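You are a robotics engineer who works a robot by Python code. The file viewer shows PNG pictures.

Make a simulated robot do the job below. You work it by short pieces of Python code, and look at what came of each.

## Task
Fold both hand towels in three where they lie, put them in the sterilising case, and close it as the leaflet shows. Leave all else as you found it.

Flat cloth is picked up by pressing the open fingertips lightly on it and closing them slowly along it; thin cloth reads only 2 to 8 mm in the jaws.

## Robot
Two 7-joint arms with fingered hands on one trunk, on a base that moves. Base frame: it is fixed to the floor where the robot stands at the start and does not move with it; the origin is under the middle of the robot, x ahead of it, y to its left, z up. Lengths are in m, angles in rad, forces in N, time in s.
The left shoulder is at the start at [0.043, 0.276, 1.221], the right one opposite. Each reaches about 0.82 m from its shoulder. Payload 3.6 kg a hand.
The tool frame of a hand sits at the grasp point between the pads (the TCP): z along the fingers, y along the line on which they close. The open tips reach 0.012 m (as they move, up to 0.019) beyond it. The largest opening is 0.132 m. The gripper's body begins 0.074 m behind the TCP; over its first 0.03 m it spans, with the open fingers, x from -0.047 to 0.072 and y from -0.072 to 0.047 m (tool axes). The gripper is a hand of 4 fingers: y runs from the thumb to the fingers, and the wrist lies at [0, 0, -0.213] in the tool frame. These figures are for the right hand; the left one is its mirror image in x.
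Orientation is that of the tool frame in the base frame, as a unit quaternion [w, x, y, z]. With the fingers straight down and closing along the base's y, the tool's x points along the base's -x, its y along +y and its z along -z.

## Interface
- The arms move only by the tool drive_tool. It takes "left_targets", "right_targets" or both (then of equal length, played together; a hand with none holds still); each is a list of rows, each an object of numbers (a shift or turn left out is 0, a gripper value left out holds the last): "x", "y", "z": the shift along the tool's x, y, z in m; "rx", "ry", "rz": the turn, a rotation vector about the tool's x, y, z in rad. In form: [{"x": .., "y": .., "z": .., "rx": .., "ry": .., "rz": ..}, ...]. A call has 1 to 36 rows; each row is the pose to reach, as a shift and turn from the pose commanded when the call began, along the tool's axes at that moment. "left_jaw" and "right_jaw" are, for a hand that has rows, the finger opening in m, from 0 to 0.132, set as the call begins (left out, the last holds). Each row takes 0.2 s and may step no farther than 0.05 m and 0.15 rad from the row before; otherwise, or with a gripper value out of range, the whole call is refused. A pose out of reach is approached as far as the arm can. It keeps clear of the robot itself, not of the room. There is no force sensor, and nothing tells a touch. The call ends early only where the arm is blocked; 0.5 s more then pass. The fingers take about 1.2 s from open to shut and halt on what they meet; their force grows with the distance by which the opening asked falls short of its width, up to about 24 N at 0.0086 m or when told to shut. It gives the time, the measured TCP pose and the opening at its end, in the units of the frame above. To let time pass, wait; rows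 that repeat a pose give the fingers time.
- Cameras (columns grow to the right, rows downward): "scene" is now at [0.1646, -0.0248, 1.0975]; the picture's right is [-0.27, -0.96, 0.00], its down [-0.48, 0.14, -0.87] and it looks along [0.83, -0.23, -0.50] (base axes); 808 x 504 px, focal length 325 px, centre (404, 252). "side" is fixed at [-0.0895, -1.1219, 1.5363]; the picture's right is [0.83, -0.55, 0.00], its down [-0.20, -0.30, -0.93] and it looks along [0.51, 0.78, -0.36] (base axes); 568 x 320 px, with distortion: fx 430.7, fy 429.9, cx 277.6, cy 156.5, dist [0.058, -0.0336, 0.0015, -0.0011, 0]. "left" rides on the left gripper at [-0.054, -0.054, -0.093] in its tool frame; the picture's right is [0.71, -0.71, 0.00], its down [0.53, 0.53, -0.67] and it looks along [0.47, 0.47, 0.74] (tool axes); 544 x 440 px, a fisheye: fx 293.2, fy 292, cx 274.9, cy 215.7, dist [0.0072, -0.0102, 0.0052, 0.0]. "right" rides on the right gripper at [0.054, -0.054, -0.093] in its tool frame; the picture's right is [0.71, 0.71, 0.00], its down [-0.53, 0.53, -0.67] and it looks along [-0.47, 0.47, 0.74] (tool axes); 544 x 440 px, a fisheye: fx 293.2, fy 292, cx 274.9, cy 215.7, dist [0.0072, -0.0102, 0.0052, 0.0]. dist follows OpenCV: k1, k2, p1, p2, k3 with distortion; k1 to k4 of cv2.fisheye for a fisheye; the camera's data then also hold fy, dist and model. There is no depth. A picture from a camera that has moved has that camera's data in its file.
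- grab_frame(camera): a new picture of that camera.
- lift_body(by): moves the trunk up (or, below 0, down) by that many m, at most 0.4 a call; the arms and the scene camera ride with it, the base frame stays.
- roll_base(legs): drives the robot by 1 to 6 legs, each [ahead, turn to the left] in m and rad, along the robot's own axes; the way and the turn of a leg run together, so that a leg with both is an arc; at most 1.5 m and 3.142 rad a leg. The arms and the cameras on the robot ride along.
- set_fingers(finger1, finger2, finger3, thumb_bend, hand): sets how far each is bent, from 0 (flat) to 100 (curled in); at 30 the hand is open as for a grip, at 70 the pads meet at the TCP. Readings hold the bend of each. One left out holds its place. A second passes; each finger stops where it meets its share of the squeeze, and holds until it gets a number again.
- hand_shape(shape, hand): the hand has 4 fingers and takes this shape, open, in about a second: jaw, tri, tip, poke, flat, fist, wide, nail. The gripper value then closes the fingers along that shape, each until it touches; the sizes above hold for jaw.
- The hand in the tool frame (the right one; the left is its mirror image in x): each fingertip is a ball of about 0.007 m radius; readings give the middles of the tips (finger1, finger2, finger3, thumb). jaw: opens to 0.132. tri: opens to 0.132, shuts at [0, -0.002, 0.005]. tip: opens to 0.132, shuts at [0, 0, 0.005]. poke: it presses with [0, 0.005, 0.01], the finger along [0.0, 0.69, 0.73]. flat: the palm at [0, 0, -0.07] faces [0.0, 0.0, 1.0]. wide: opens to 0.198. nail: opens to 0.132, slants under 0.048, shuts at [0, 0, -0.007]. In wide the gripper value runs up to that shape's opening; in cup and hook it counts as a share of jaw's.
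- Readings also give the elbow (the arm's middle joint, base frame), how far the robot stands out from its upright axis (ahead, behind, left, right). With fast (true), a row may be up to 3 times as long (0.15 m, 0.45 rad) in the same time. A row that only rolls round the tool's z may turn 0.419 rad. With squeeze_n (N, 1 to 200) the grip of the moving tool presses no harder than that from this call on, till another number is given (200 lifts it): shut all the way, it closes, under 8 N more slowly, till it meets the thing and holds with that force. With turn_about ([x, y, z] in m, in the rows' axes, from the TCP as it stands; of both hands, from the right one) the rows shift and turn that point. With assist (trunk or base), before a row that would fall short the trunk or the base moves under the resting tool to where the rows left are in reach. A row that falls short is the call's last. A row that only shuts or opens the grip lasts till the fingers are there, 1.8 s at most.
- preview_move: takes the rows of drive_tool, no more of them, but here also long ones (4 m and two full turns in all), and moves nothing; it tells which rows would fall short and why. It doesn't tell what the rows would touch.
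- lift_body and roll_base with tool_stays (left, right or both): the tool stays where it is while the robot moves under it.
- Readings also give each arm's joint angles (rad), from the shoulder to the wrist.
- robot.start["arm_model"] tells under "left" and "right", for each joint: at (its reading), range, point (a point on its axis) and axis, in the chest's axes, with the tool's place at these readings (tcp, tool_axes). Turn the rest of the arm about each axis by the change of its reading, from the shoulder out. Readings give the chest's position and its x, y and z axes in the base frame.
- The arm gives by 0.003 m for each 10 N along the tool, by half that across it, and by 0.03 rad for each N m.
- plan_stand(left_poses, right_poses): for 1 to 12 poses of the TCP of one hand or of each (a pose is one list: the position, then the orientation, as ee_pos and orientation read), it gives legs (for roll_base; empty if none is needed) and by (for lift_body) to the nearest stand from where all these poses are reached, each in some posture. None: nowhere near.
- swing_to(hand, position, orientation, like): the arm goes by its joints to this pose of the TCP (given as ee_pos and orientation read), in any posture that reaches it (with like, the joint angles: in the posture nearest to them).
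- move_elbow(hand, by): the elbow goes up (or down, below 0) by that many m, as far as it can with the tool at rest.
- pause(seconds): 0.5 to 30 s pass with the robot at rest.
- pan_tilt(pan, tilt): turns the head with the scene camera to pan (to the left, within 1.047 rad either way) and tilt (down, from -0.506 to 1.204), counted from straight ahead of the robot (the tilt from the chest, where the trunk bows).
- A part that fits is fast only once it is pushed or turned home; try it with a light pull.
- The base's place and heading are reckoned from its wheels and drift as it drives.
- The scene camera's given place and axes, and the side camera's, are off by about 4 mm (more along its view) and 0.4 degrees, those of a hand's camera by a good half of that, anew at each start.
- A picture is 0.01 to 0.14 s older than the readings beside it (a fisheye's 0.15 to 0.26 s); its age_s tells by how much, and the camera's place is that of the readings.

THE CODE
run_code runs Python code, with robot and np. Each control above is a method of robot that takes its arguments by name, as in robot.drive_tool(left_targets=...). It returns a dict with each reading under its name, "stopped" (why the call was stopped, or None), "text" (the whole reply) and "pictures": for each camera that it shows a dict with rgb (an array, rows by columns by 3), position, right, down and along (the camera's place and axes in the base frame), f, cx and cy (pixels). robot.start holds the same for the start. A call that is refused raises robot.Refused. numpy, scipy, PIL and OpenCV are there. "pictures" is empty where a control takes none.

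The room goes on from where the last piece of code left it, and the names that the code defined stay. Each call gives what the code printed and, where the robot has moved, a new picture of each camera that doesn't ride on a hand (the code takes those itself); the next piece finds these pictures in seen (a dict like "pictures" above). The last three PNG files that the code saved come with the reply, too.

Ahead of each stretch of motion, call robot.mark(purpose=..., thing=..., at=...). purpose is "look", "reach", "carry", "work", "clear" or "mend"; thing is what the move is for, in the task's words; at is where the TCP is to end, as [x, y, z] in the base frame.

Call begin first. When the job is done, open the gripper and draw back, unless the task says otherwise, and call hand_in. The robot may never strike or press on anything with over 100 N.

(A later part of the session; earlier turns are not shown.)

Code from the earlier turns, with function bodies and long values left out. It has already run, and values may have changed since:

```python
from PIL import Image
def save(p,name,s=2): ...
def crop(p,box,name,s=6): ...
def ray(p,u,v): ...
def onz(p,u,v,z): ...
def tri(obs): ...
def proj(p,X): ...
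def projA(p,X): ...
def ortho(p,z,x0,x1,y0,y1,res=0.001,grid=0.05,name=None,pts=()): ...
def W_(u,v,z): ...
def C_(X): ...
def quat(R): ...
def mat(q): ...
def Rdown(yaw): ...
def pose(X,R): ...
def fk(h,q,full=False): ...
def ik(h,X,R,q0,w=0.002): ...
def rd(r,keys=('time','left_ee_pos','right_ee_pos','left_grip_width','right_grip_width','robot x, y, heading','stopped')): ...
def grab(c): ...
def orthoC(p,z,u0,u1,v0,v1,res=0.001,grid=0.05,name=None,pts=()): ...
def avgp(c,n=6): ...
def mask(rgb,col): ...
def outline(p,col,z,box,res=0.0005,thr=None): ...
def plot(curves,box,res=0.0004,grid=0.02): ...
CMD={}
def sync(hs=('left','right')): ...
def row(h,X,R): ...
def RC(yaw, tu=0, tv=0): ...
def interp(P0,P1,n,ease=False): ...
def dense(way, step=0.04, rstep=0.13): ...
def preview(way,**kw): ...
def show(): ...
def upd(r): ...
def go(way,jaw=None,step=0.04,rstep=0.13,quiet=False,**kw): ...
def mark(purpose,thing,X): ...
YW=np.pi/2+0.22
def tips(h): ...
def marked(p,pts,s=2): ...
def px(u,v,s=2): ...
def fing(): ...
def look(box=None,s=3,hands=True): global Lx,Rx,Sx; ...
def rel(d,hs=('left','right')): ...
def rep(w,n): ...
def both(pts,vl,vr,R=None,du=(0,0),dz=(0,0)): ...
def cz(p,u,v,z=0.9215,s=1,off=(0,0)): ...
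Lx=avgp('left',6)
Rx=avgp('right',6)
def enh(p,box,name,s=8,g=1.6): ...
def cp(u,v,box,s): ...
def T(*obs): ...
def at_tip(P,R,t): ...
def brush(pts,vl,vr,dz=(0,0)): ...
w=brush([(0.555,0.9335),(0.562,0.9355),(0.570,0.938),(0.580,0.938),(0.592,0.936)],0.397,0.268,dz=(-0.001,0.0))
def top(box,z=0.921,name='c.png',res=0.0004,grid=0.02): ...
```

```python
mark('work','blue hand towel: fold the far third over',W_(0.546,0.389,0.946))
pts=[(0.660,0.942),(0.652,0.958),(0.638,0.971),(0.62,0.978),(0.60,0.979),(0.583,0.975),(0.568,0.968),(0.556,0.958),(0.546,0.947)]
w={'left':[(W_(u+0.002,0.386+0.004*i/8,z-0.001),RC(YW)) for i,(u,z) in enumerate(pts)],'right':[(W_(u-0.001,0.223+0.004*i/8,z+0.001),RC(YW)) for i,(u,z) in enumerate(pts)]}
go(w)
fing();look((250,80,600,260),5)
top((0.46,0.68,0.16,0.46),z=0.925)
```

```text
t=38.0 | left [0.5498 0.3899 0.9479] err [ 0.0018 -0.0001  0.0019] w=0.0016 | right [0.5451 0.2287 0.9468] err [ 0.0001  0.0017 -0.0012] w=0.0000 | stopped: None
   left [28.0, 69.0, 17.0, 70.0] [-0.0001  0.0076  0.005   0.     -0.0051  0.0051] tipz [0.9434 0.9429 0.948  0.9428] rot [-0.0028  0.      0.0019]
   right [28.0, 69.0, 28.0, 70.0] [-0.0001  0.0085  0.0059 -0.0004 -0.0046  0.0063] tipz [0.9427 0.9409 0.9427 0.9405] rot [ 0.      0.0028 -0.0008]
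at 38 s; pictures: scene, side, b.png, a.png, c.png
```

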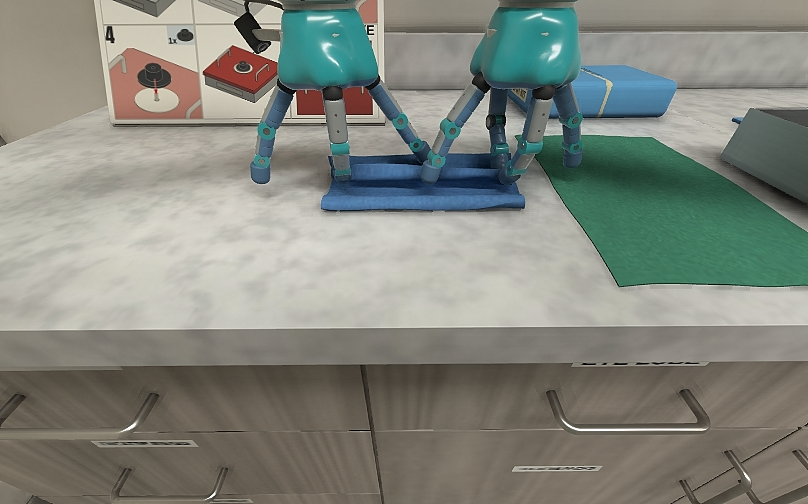

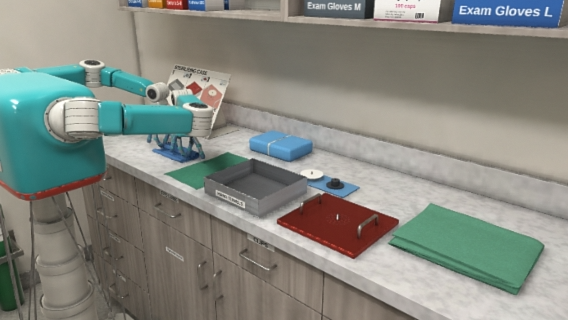

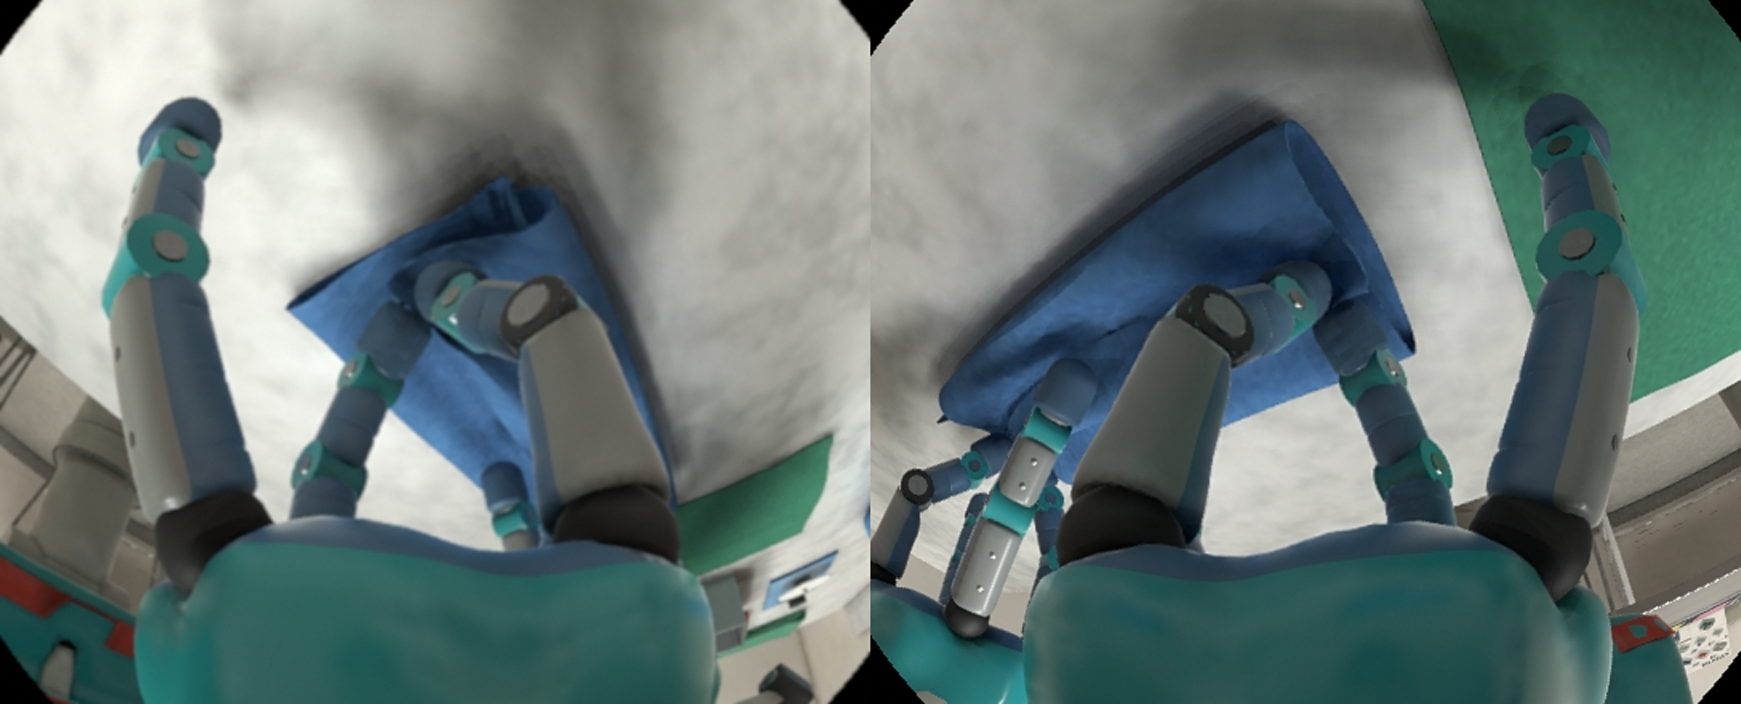

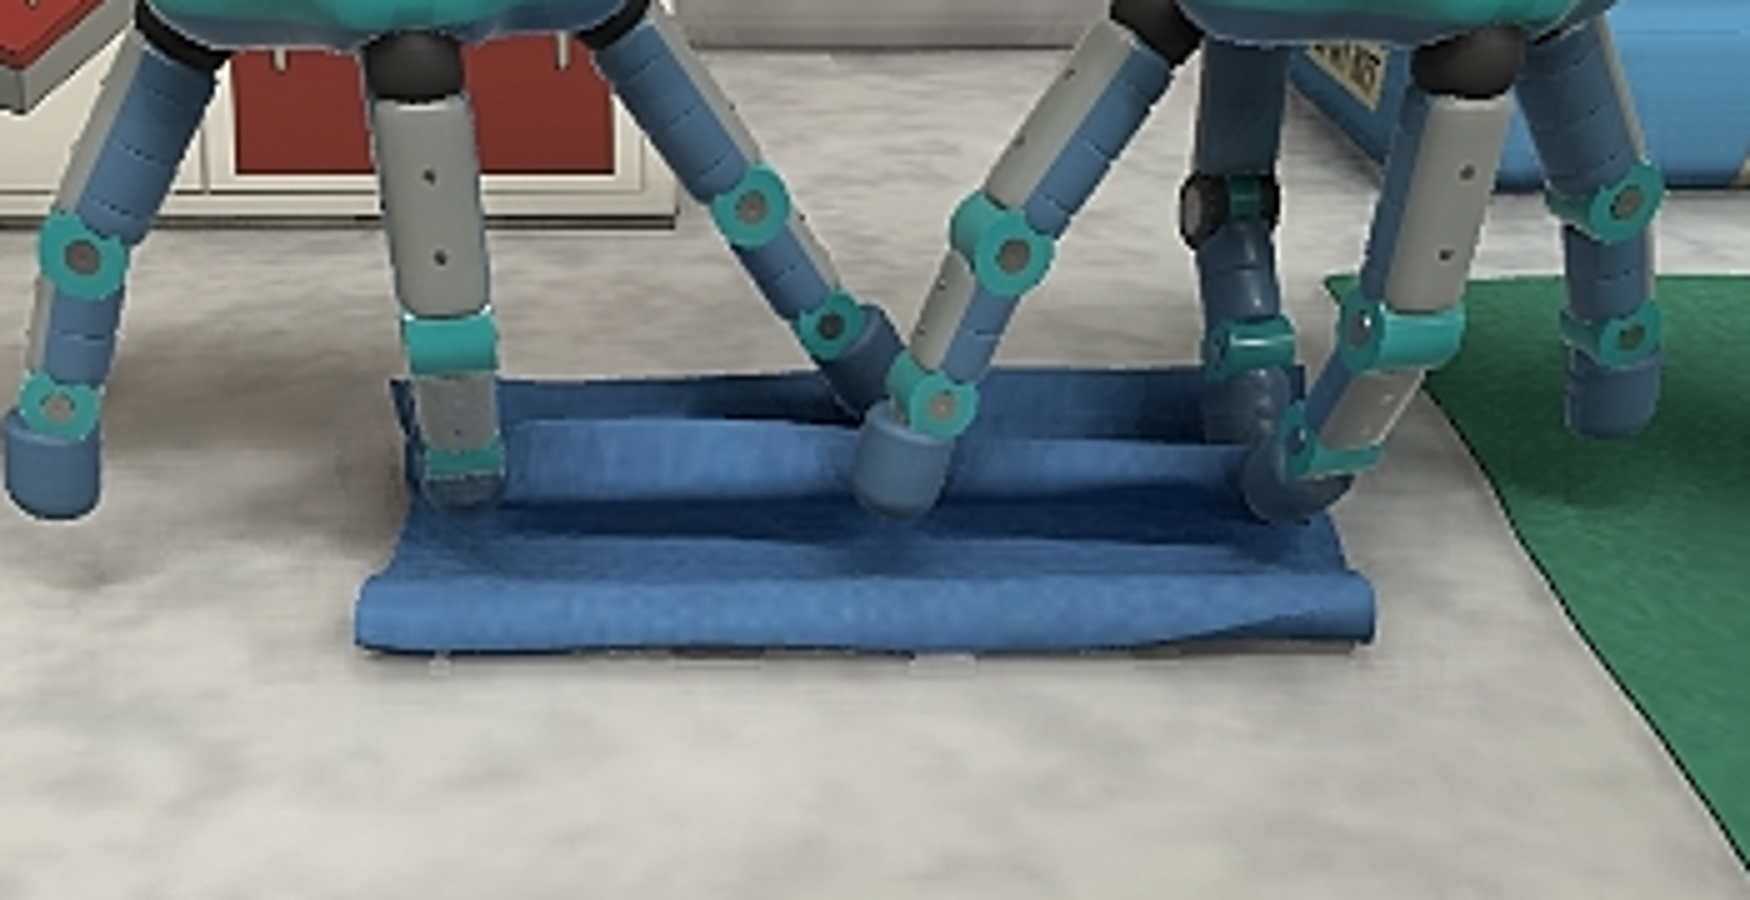

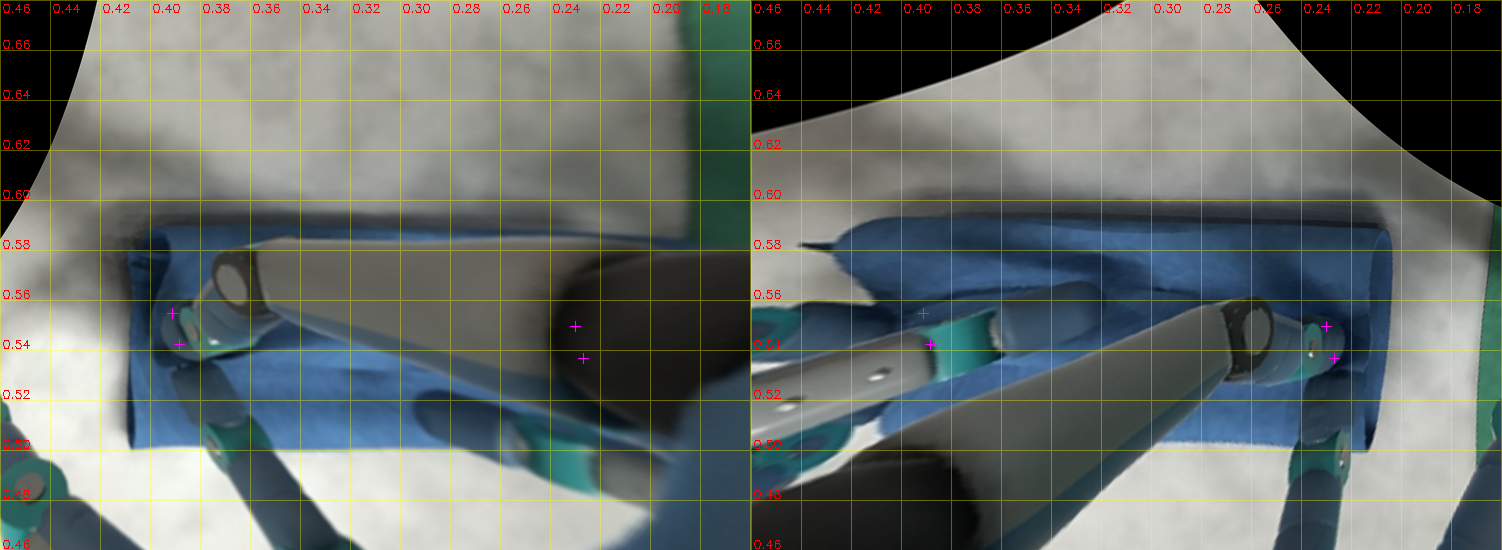

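```python
go({'left':[(W_(0.541,0.391,0.943),RC(YW))],'right':[(W_(0.539,0.227,0.945),RC(YW))]})
mark('clear','blue hand towel',W_(0.542,0.391,0.947))
go(rep(rel((0.001,0,0.002)),2),jaw=0.036)
fing();look((250,80,600,260),5)
top((0.46,0.68,0.16,0.46),z=0.928)
```

```text
t=39.3 | left [0.5423 0.3898 0.9442] err [ 0.0013 -0.0012  0.0012] w=0.0016 | right [0.5404 0.228  0.9431] err [ 0.0014  0.001  -0.0019] w=0.0000 | stopped: None
t=40.2 | left [0.5423 0.3895 0.9456] err [ 0.0003 -0.0015  0.0006] w=0.0355 | right [0.5409 0.2287 0.9456] err [ 0.0009  0.0017 -0.0014] w=0.0356 | stopped: None
   left [9.0, 59.0, 7.0, 59.0] [-0.0001  0.0245  0.0048 -0.0003 -0.0252  0.0053] tipz [0.9533 0.9408 0.9522 0.9403] rot [-0.0014 -0.0014  0.0019]
   right [7.0, 59.0, 8.0, 59.0] [-0.0003  0.0241  0.0054  0.0003 -0.025   0.0058] tipz [0.9536 0.9403 0.9539 0.9397] rot [ 0.      0.0028 -0.0008]
at 40 s; pictures: scene, side, b.png, a.png, c.png
```

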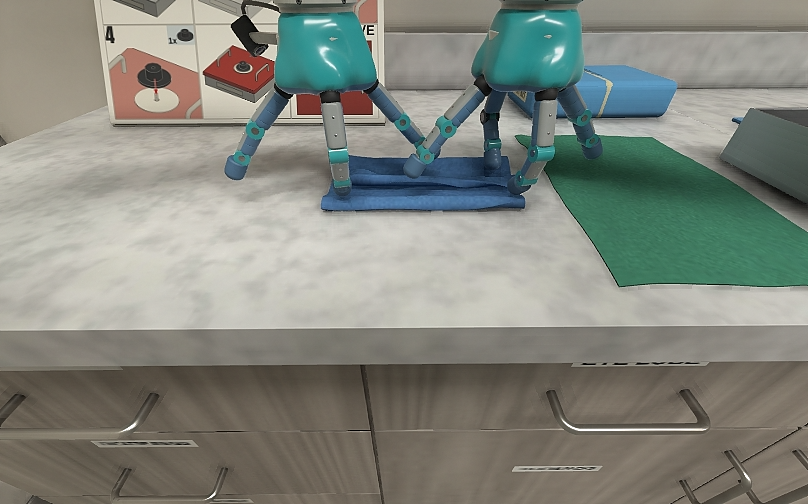

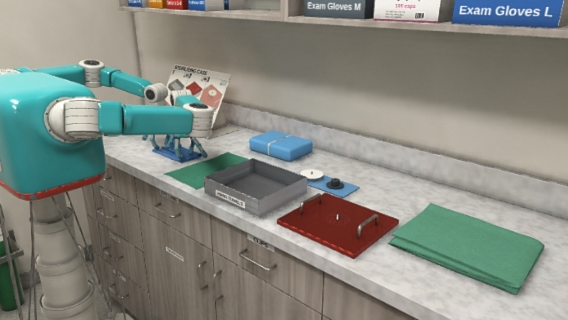

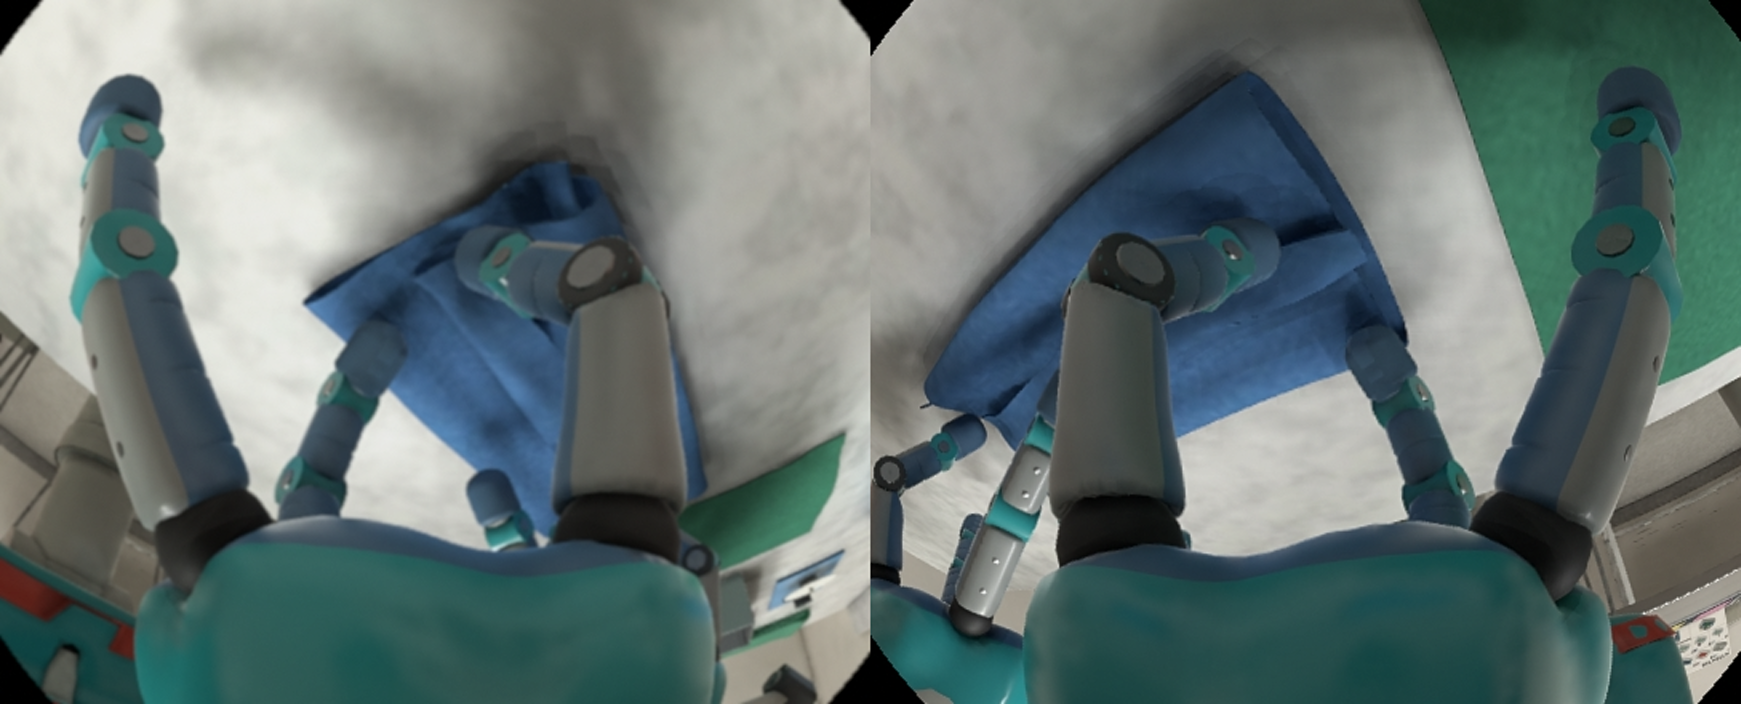

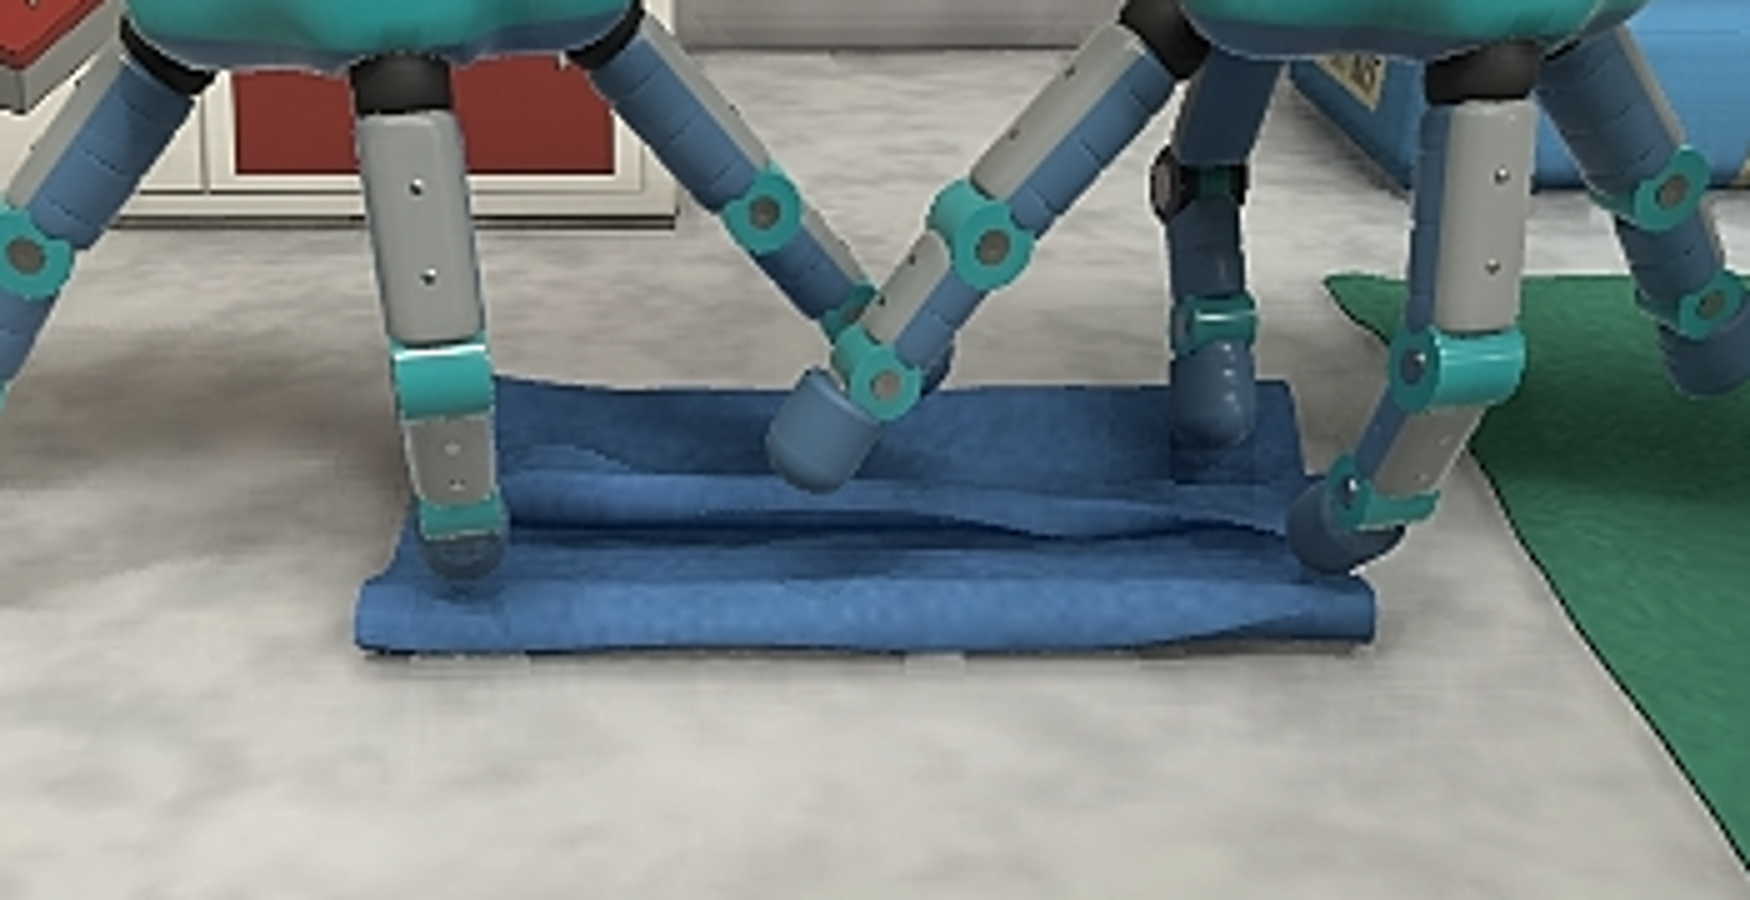

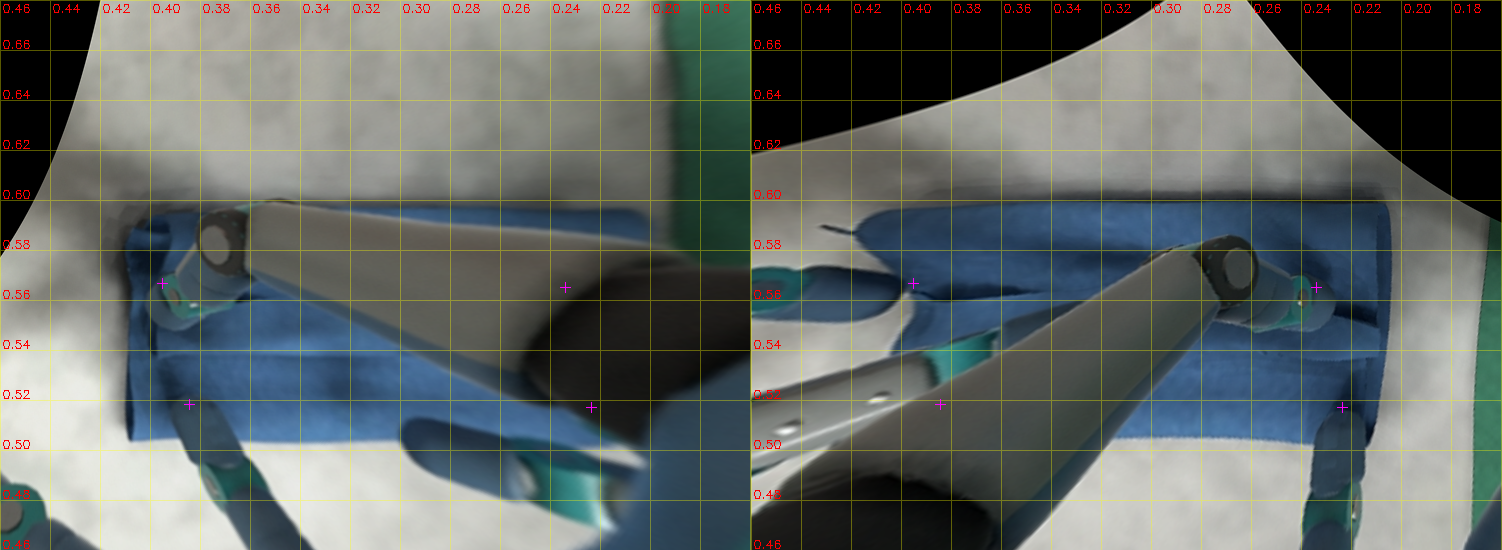

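```python
Sx=avgp('scene',8);Lx=avgp('left',6);Rx=avgp('right',6)
enh(Sx,(315,140,540,215),'a.png',8,1.8)
bL=(180,85);enh(Lx,(180,85,405,285),'b.png',5,1.8)
bR=(20,30);enh(Rx,(20,30,350,290),'c.png',5,1.8)
```

```text
at 40 s; pictures: a.png, b.png, c.png
```

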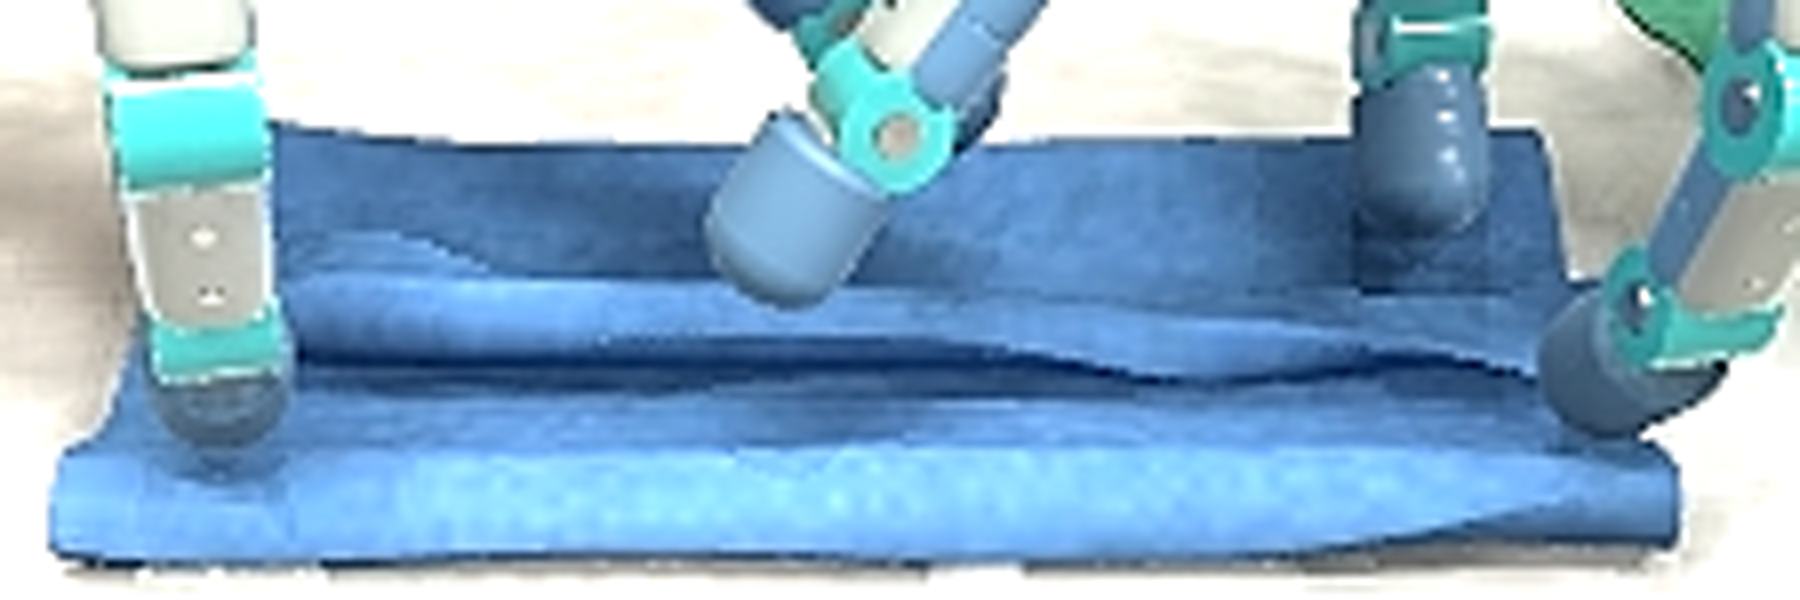

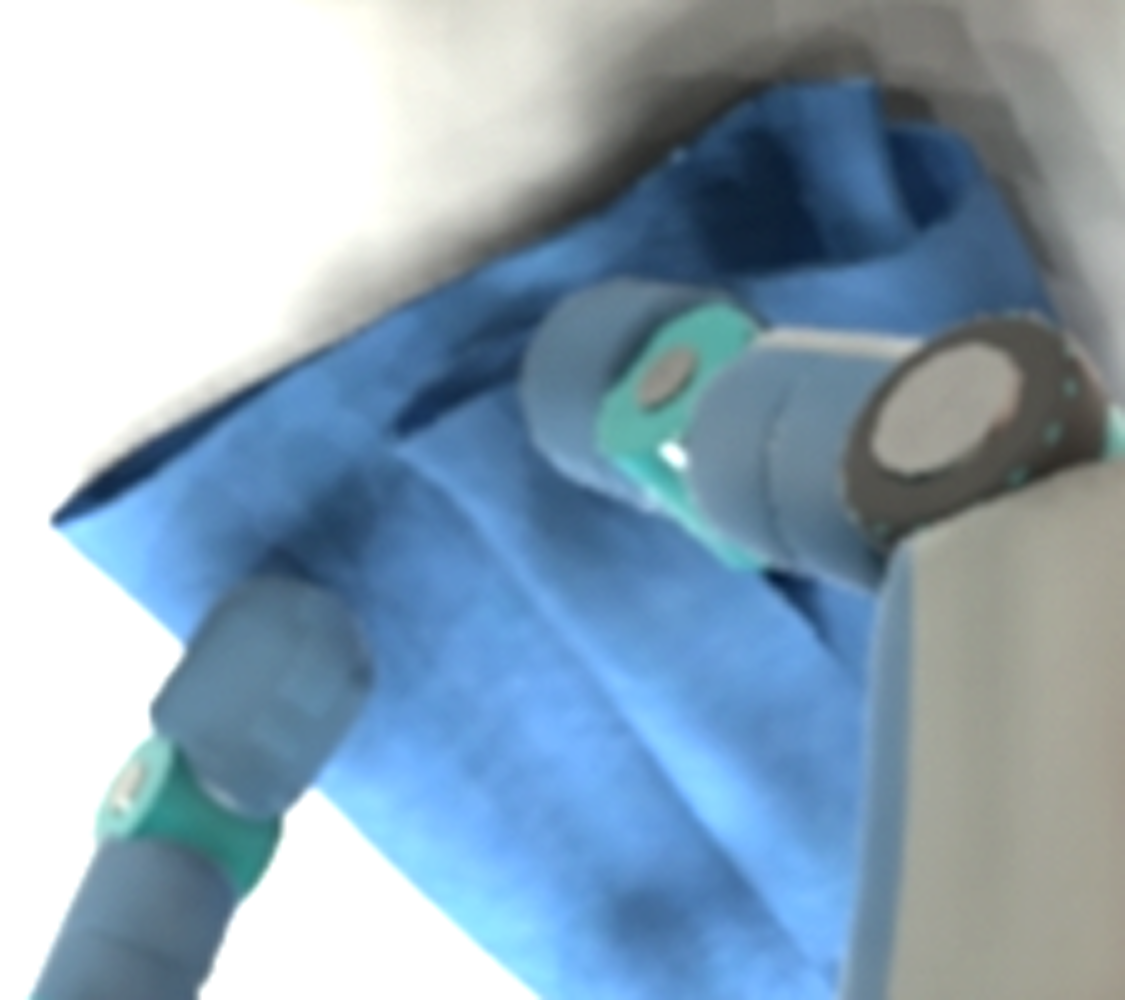

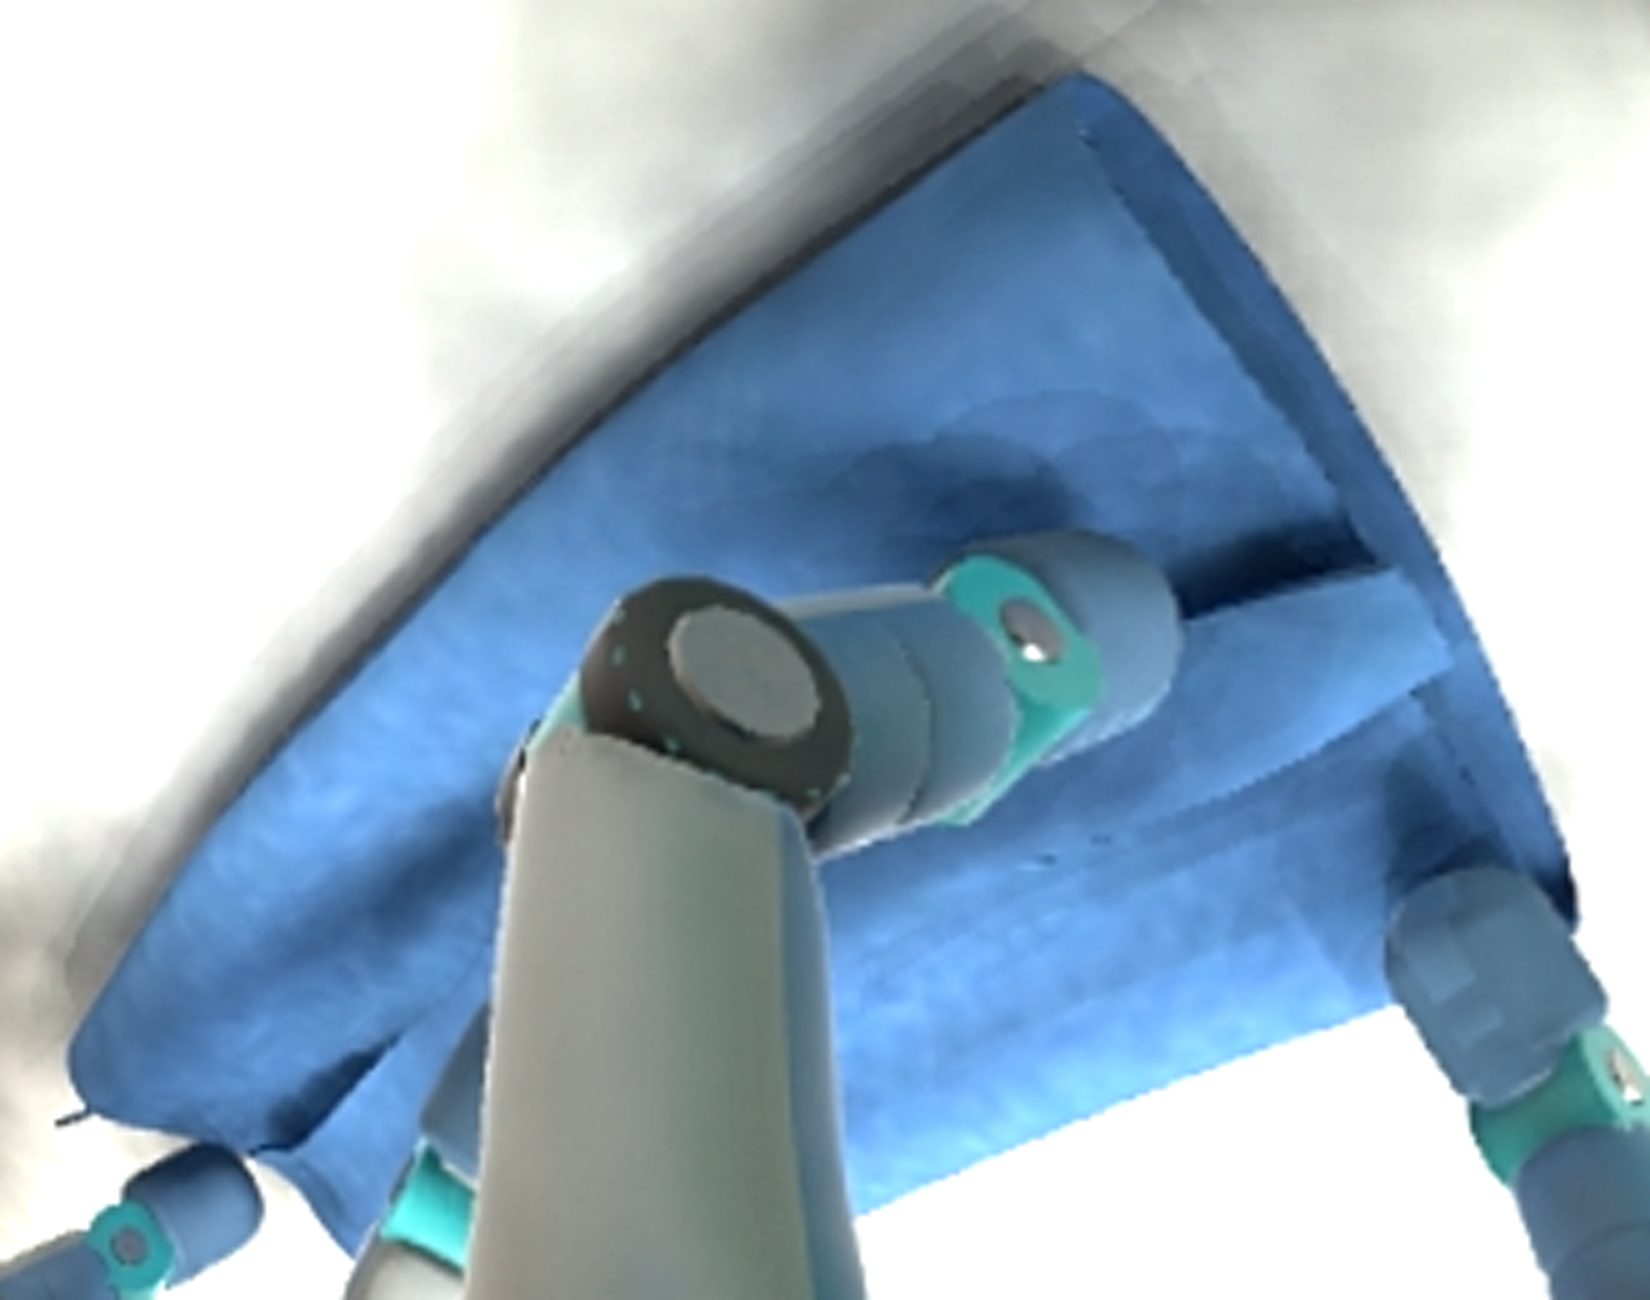

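```python
bS=(315,140)
print('bump',T((Sx,*cp(385,232,bS,8)),(Rx,*cp(335,1105,bR,5))))
print('right corner',T((Sx,*cp(1575,283,bS,8)),(Rx,*cp(1402,570,bR,5))))
print('edge at thumb',T((Sx,*cp(1450,290,bS,8)),(Rx,*cp(1190,620,bR,5))))
print('loop top right',T((Sx,*cp(1540,130,bS,8)),(Rx,*cp(1085,140,bR,5))))
for z in (0.925,0.93,0.935,0.94): print(z,C_(onz(Sx,*cp(385,232,bS,8),z)),C_(onz(Sx,*cp(700,282,bS,8),z)),C_(onz(Lx,*cp(790,590,bL,5),z)),C_(onz(Rx,*cp(1300,585,bR,5),z)),C_(onz(Lx,*cp(620,700,bL,5),z)))
print([C_(tips(h)[3]) for h in CMD])
```

```text
bump (array([0.5626, 0.3684, 0.932 ]), [0.0037, 0.0037])
right corner (array([0.5512, 0.2097, 0.9324]), [0.0022, 0.0022])
edge at thumb (array([0.5549, 0.2267, 0.9299]), [0.0005, 0.0005])
loop top right (array([0.5944, 0.207 , 0.9362]), [0.0007, 0.0007])
0.925 [0.5852 0.3732 0.925 ] [0.5687 0.3278 0.925 ] [0.56   0.3597 0.925 ] [0.5503 0.2176 0.925 ] [0.5378 0.3554 0.925 ]
0.93 [0.5743 0.3718 0.93  ] [0.5583 0.3278 0.93  ] [0.561  0.3639 0.93  ] [0.5526 0.2162 0.93  ] [0.5398 0.3598 0.93  ]
0.935 [0.5634 0.3704 0.935 ] [0.5479 0.3279 0.935 ] [0.562  0.3682 0.935 ] [0.555  0.2149 0.935 ] [0.5418 0.3643 0.935 ]
0.94 [0.5525 0.369  0.94  ] [0.5375 0.3279 0.94  ] [0.563  0.3724 0.94  ] [0.5573 0.2135 0.94  ] [0.5437 0.3687 0.94  ]
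[array([0.5668, 0.3953, 0.9403]), array([0.5653, 0.2338, 0.9397])]
at 40 s; pictures: none, as the robot has not moved
```

```python
Rt=RC(YW,tu=-0.2); tT=(0,-0.025,0.0055)
def scoopT(pl,pr,R=None):
    R=Rt if R is None else R
    return {'left':[at_tip(W_(*p),R,tT) for p in pl],'right':[at_tip(W_(*p),R,tT) for p in pr]}
w=scoopT([(0.577,0.38,0.945),(0.579,0.372,0.937),(0.576,0.371,0.9305),(0.566,0.371,0.9305),(0.559,0.371,0.931)],
         [(0.571,0.226,0.944),(0.573,0.221,0.938),(0.571,0.221,0.933),(0.561,0.221,0.933),(0.553,0.221,0.9335)])
mark('work','blue hand towel: turn the hem out',w['left'][-1][0])
go(w,rstep=0.145)
fing();print([C_(tips(h)[3]) for h in ('left','right')]);look((250,80,600,260),5)
```

```text
t=41.9 | left [0.5356 0.3654 0.9427] err [-0.0006 -0.0001  0.0015] w=0.0366 | right [0.5306 0.2176 0.9423] err [ 0.0005  0.002  -0.0014] w=0.0366 | stopped: None
   left [5.0, 59.0, 7.0, 59.0] [-0.0005  0.0252  0.005  -0.0003 -0.0252  0.0053] tipz [0.956  0.9426 0.9446 0.9327] rot [ 0.0036 -0.0018  0.0008]
   right [6.0, 59.0, 6.0, 59.0] [ 0.0003  0.0255  0.0051  0.0003 -0.025   0.0058] tipz [0.9461 0.9421 0.9549 0.9319] rot [ 0.0035 -0.0046  0.0008]
[array([0.5586, 0.3713, 0.9327]), array([0.5535, 0.2228, 0.9319])]
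at 42 s; pictures: scene, side, b.png, a.png
```

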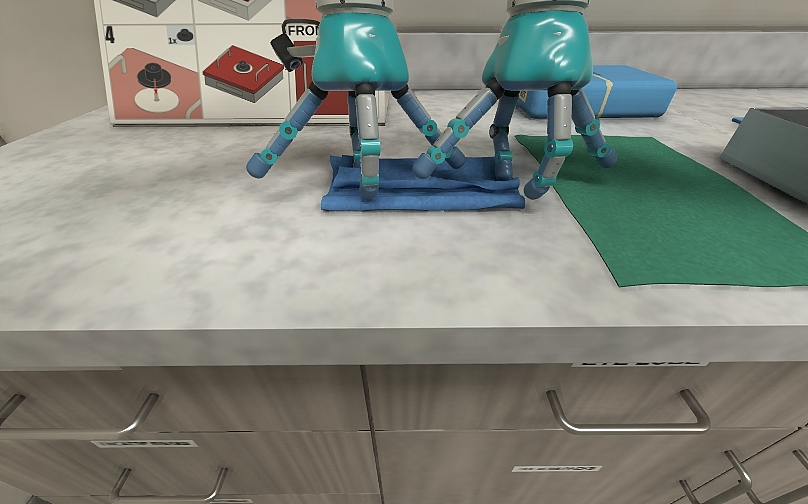

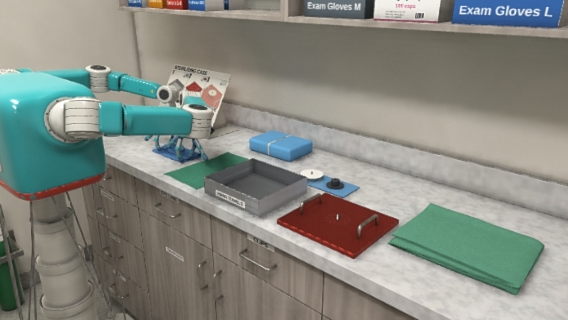

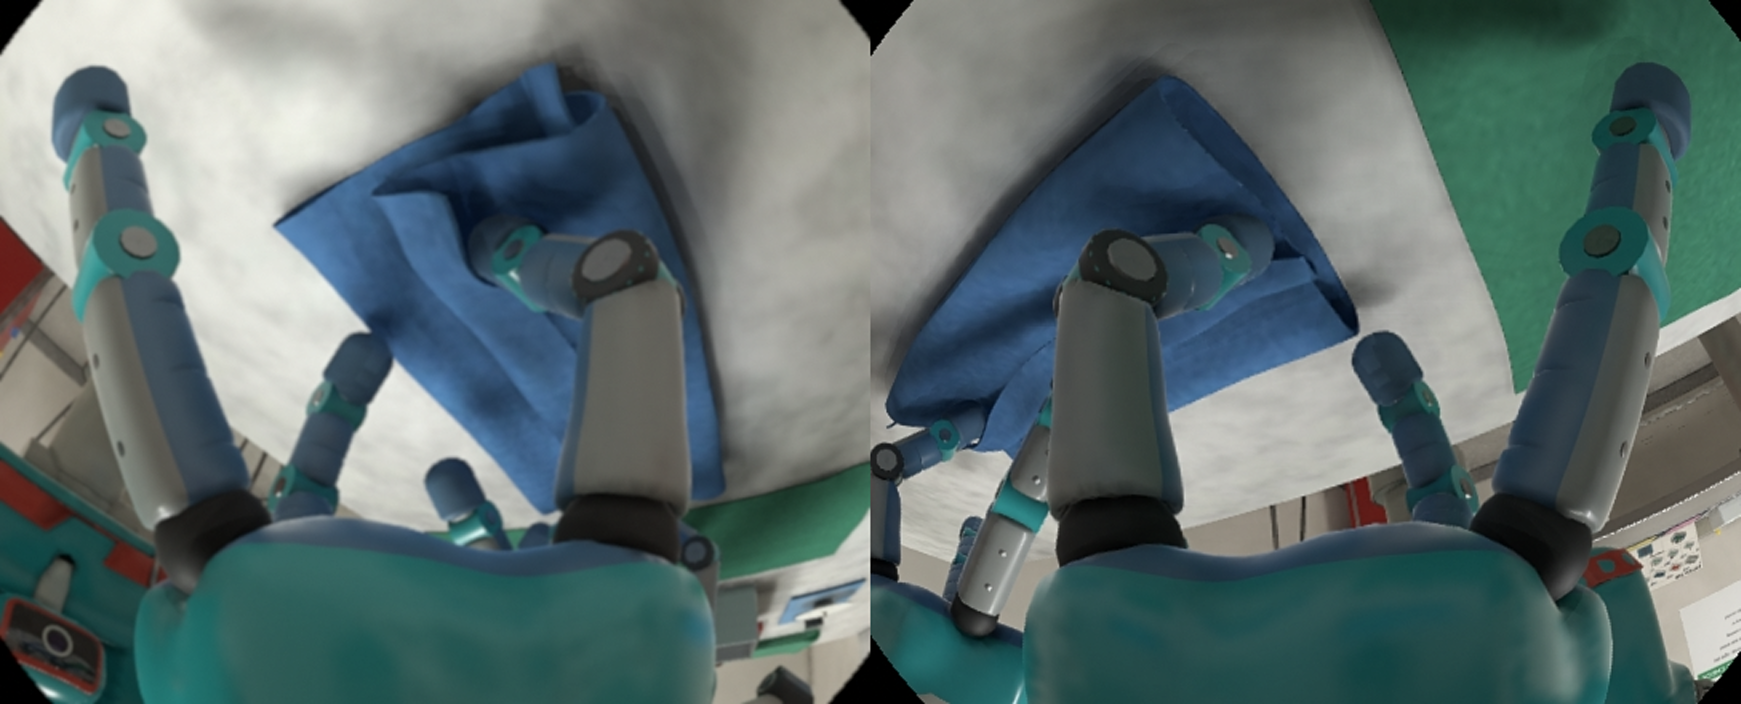

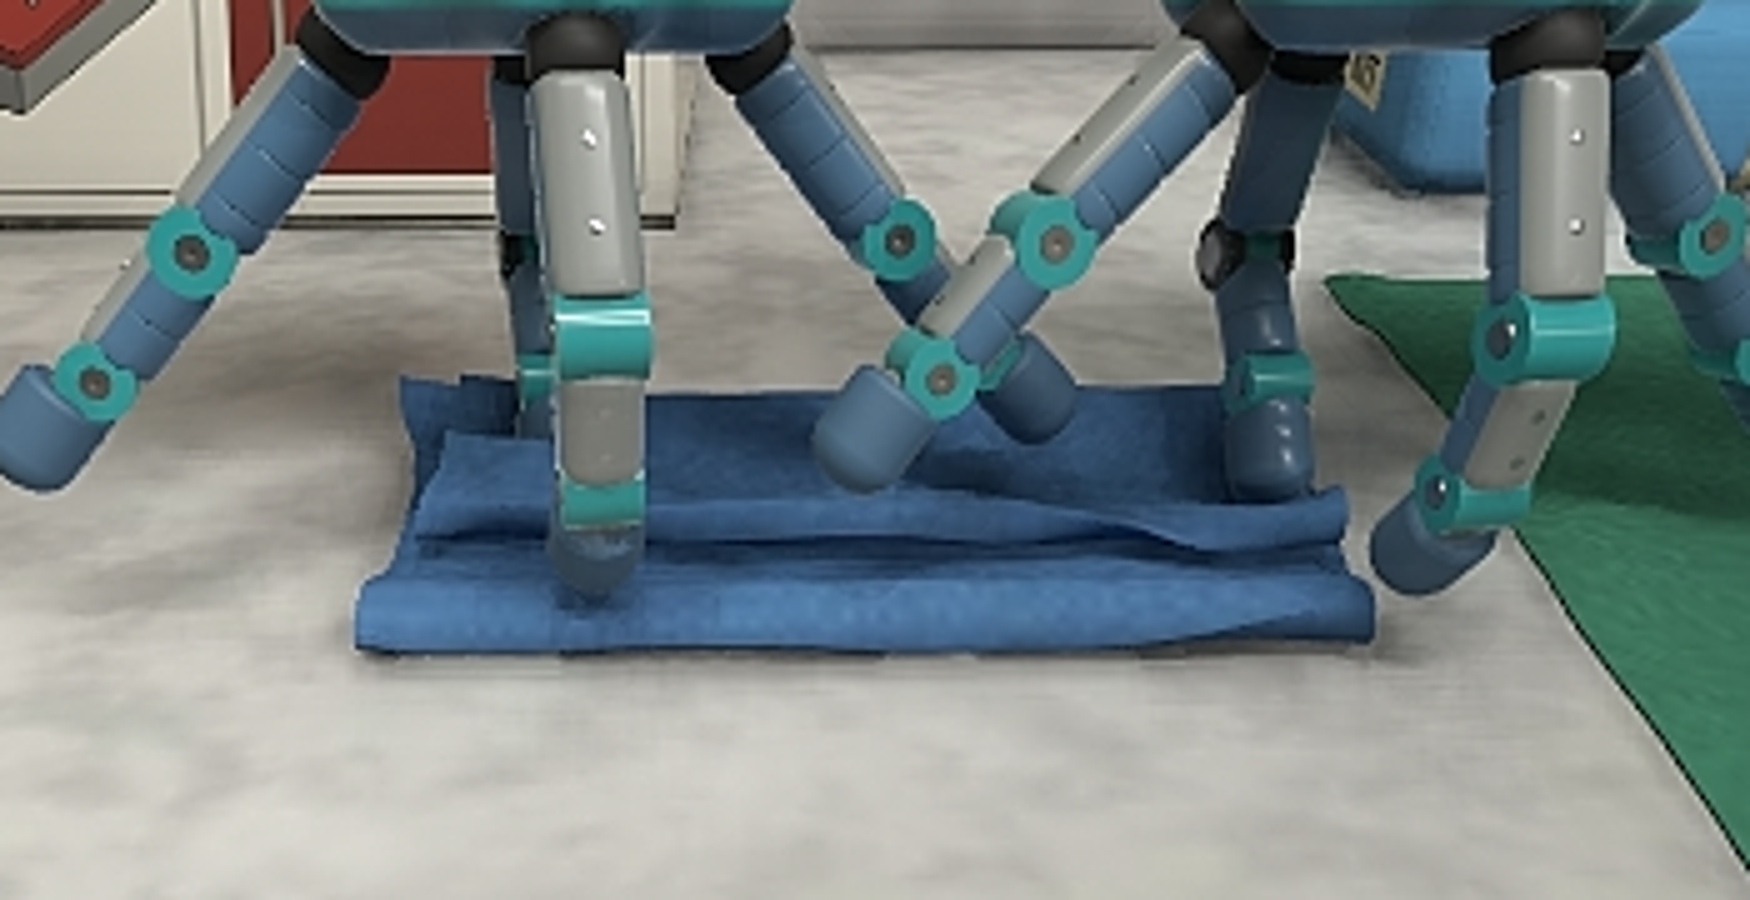

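```python
w=scoopT([(0.552,0.370,0.932),(0.545,0.367,0.935),(0.537,0.363,0.937),(0.527,0.36,0.938),(0.517,0.358,0.939)],
         [(0.549,0.221,0.936),(0.544,0.221,0.940),(0.536,0.221,0.942),(0.526,0.221,0.942),(0.517,0.221,0.942)])
go(w)
fing();print([C_(tips(h)[3]) for h in ('left','right')]);look((250,80,600,260),5)
```

```text
t=43.5 | left [0.4949 0.3531 0.95  ] err [0.0007 0.0005 0.0008] w=0.0366 | right [0.4961 0.2172 0.9515] err [ 0.0019  0.0016 -0.0007] w=0.0366 | stopped: None
   left [5.0, 59.0, 7.0, 59.0] [-0.0005  0.0252  0.005  -0.0003 -0.0252  0.0053] tipz [0.9633 0.9499 0.9519 0.94  ] rot [ 0.0037 -0.0017  0.0025]
   right [6.0, 59.0, 6.0, 59.0] [ 0.0003  0.0255  0.0051  0.0003 -0.025   0.0058] tipz [0.9553 0.9513 0.9641 0.9411] rot [ 0.0035 -0.0046  0.0008]
[array([0.5179, 0.359 , 0.94  ]), array([0.519 , 0.2224, 0.9411])]
at 43 s; pictures: scene, side, b.png, a.png
```

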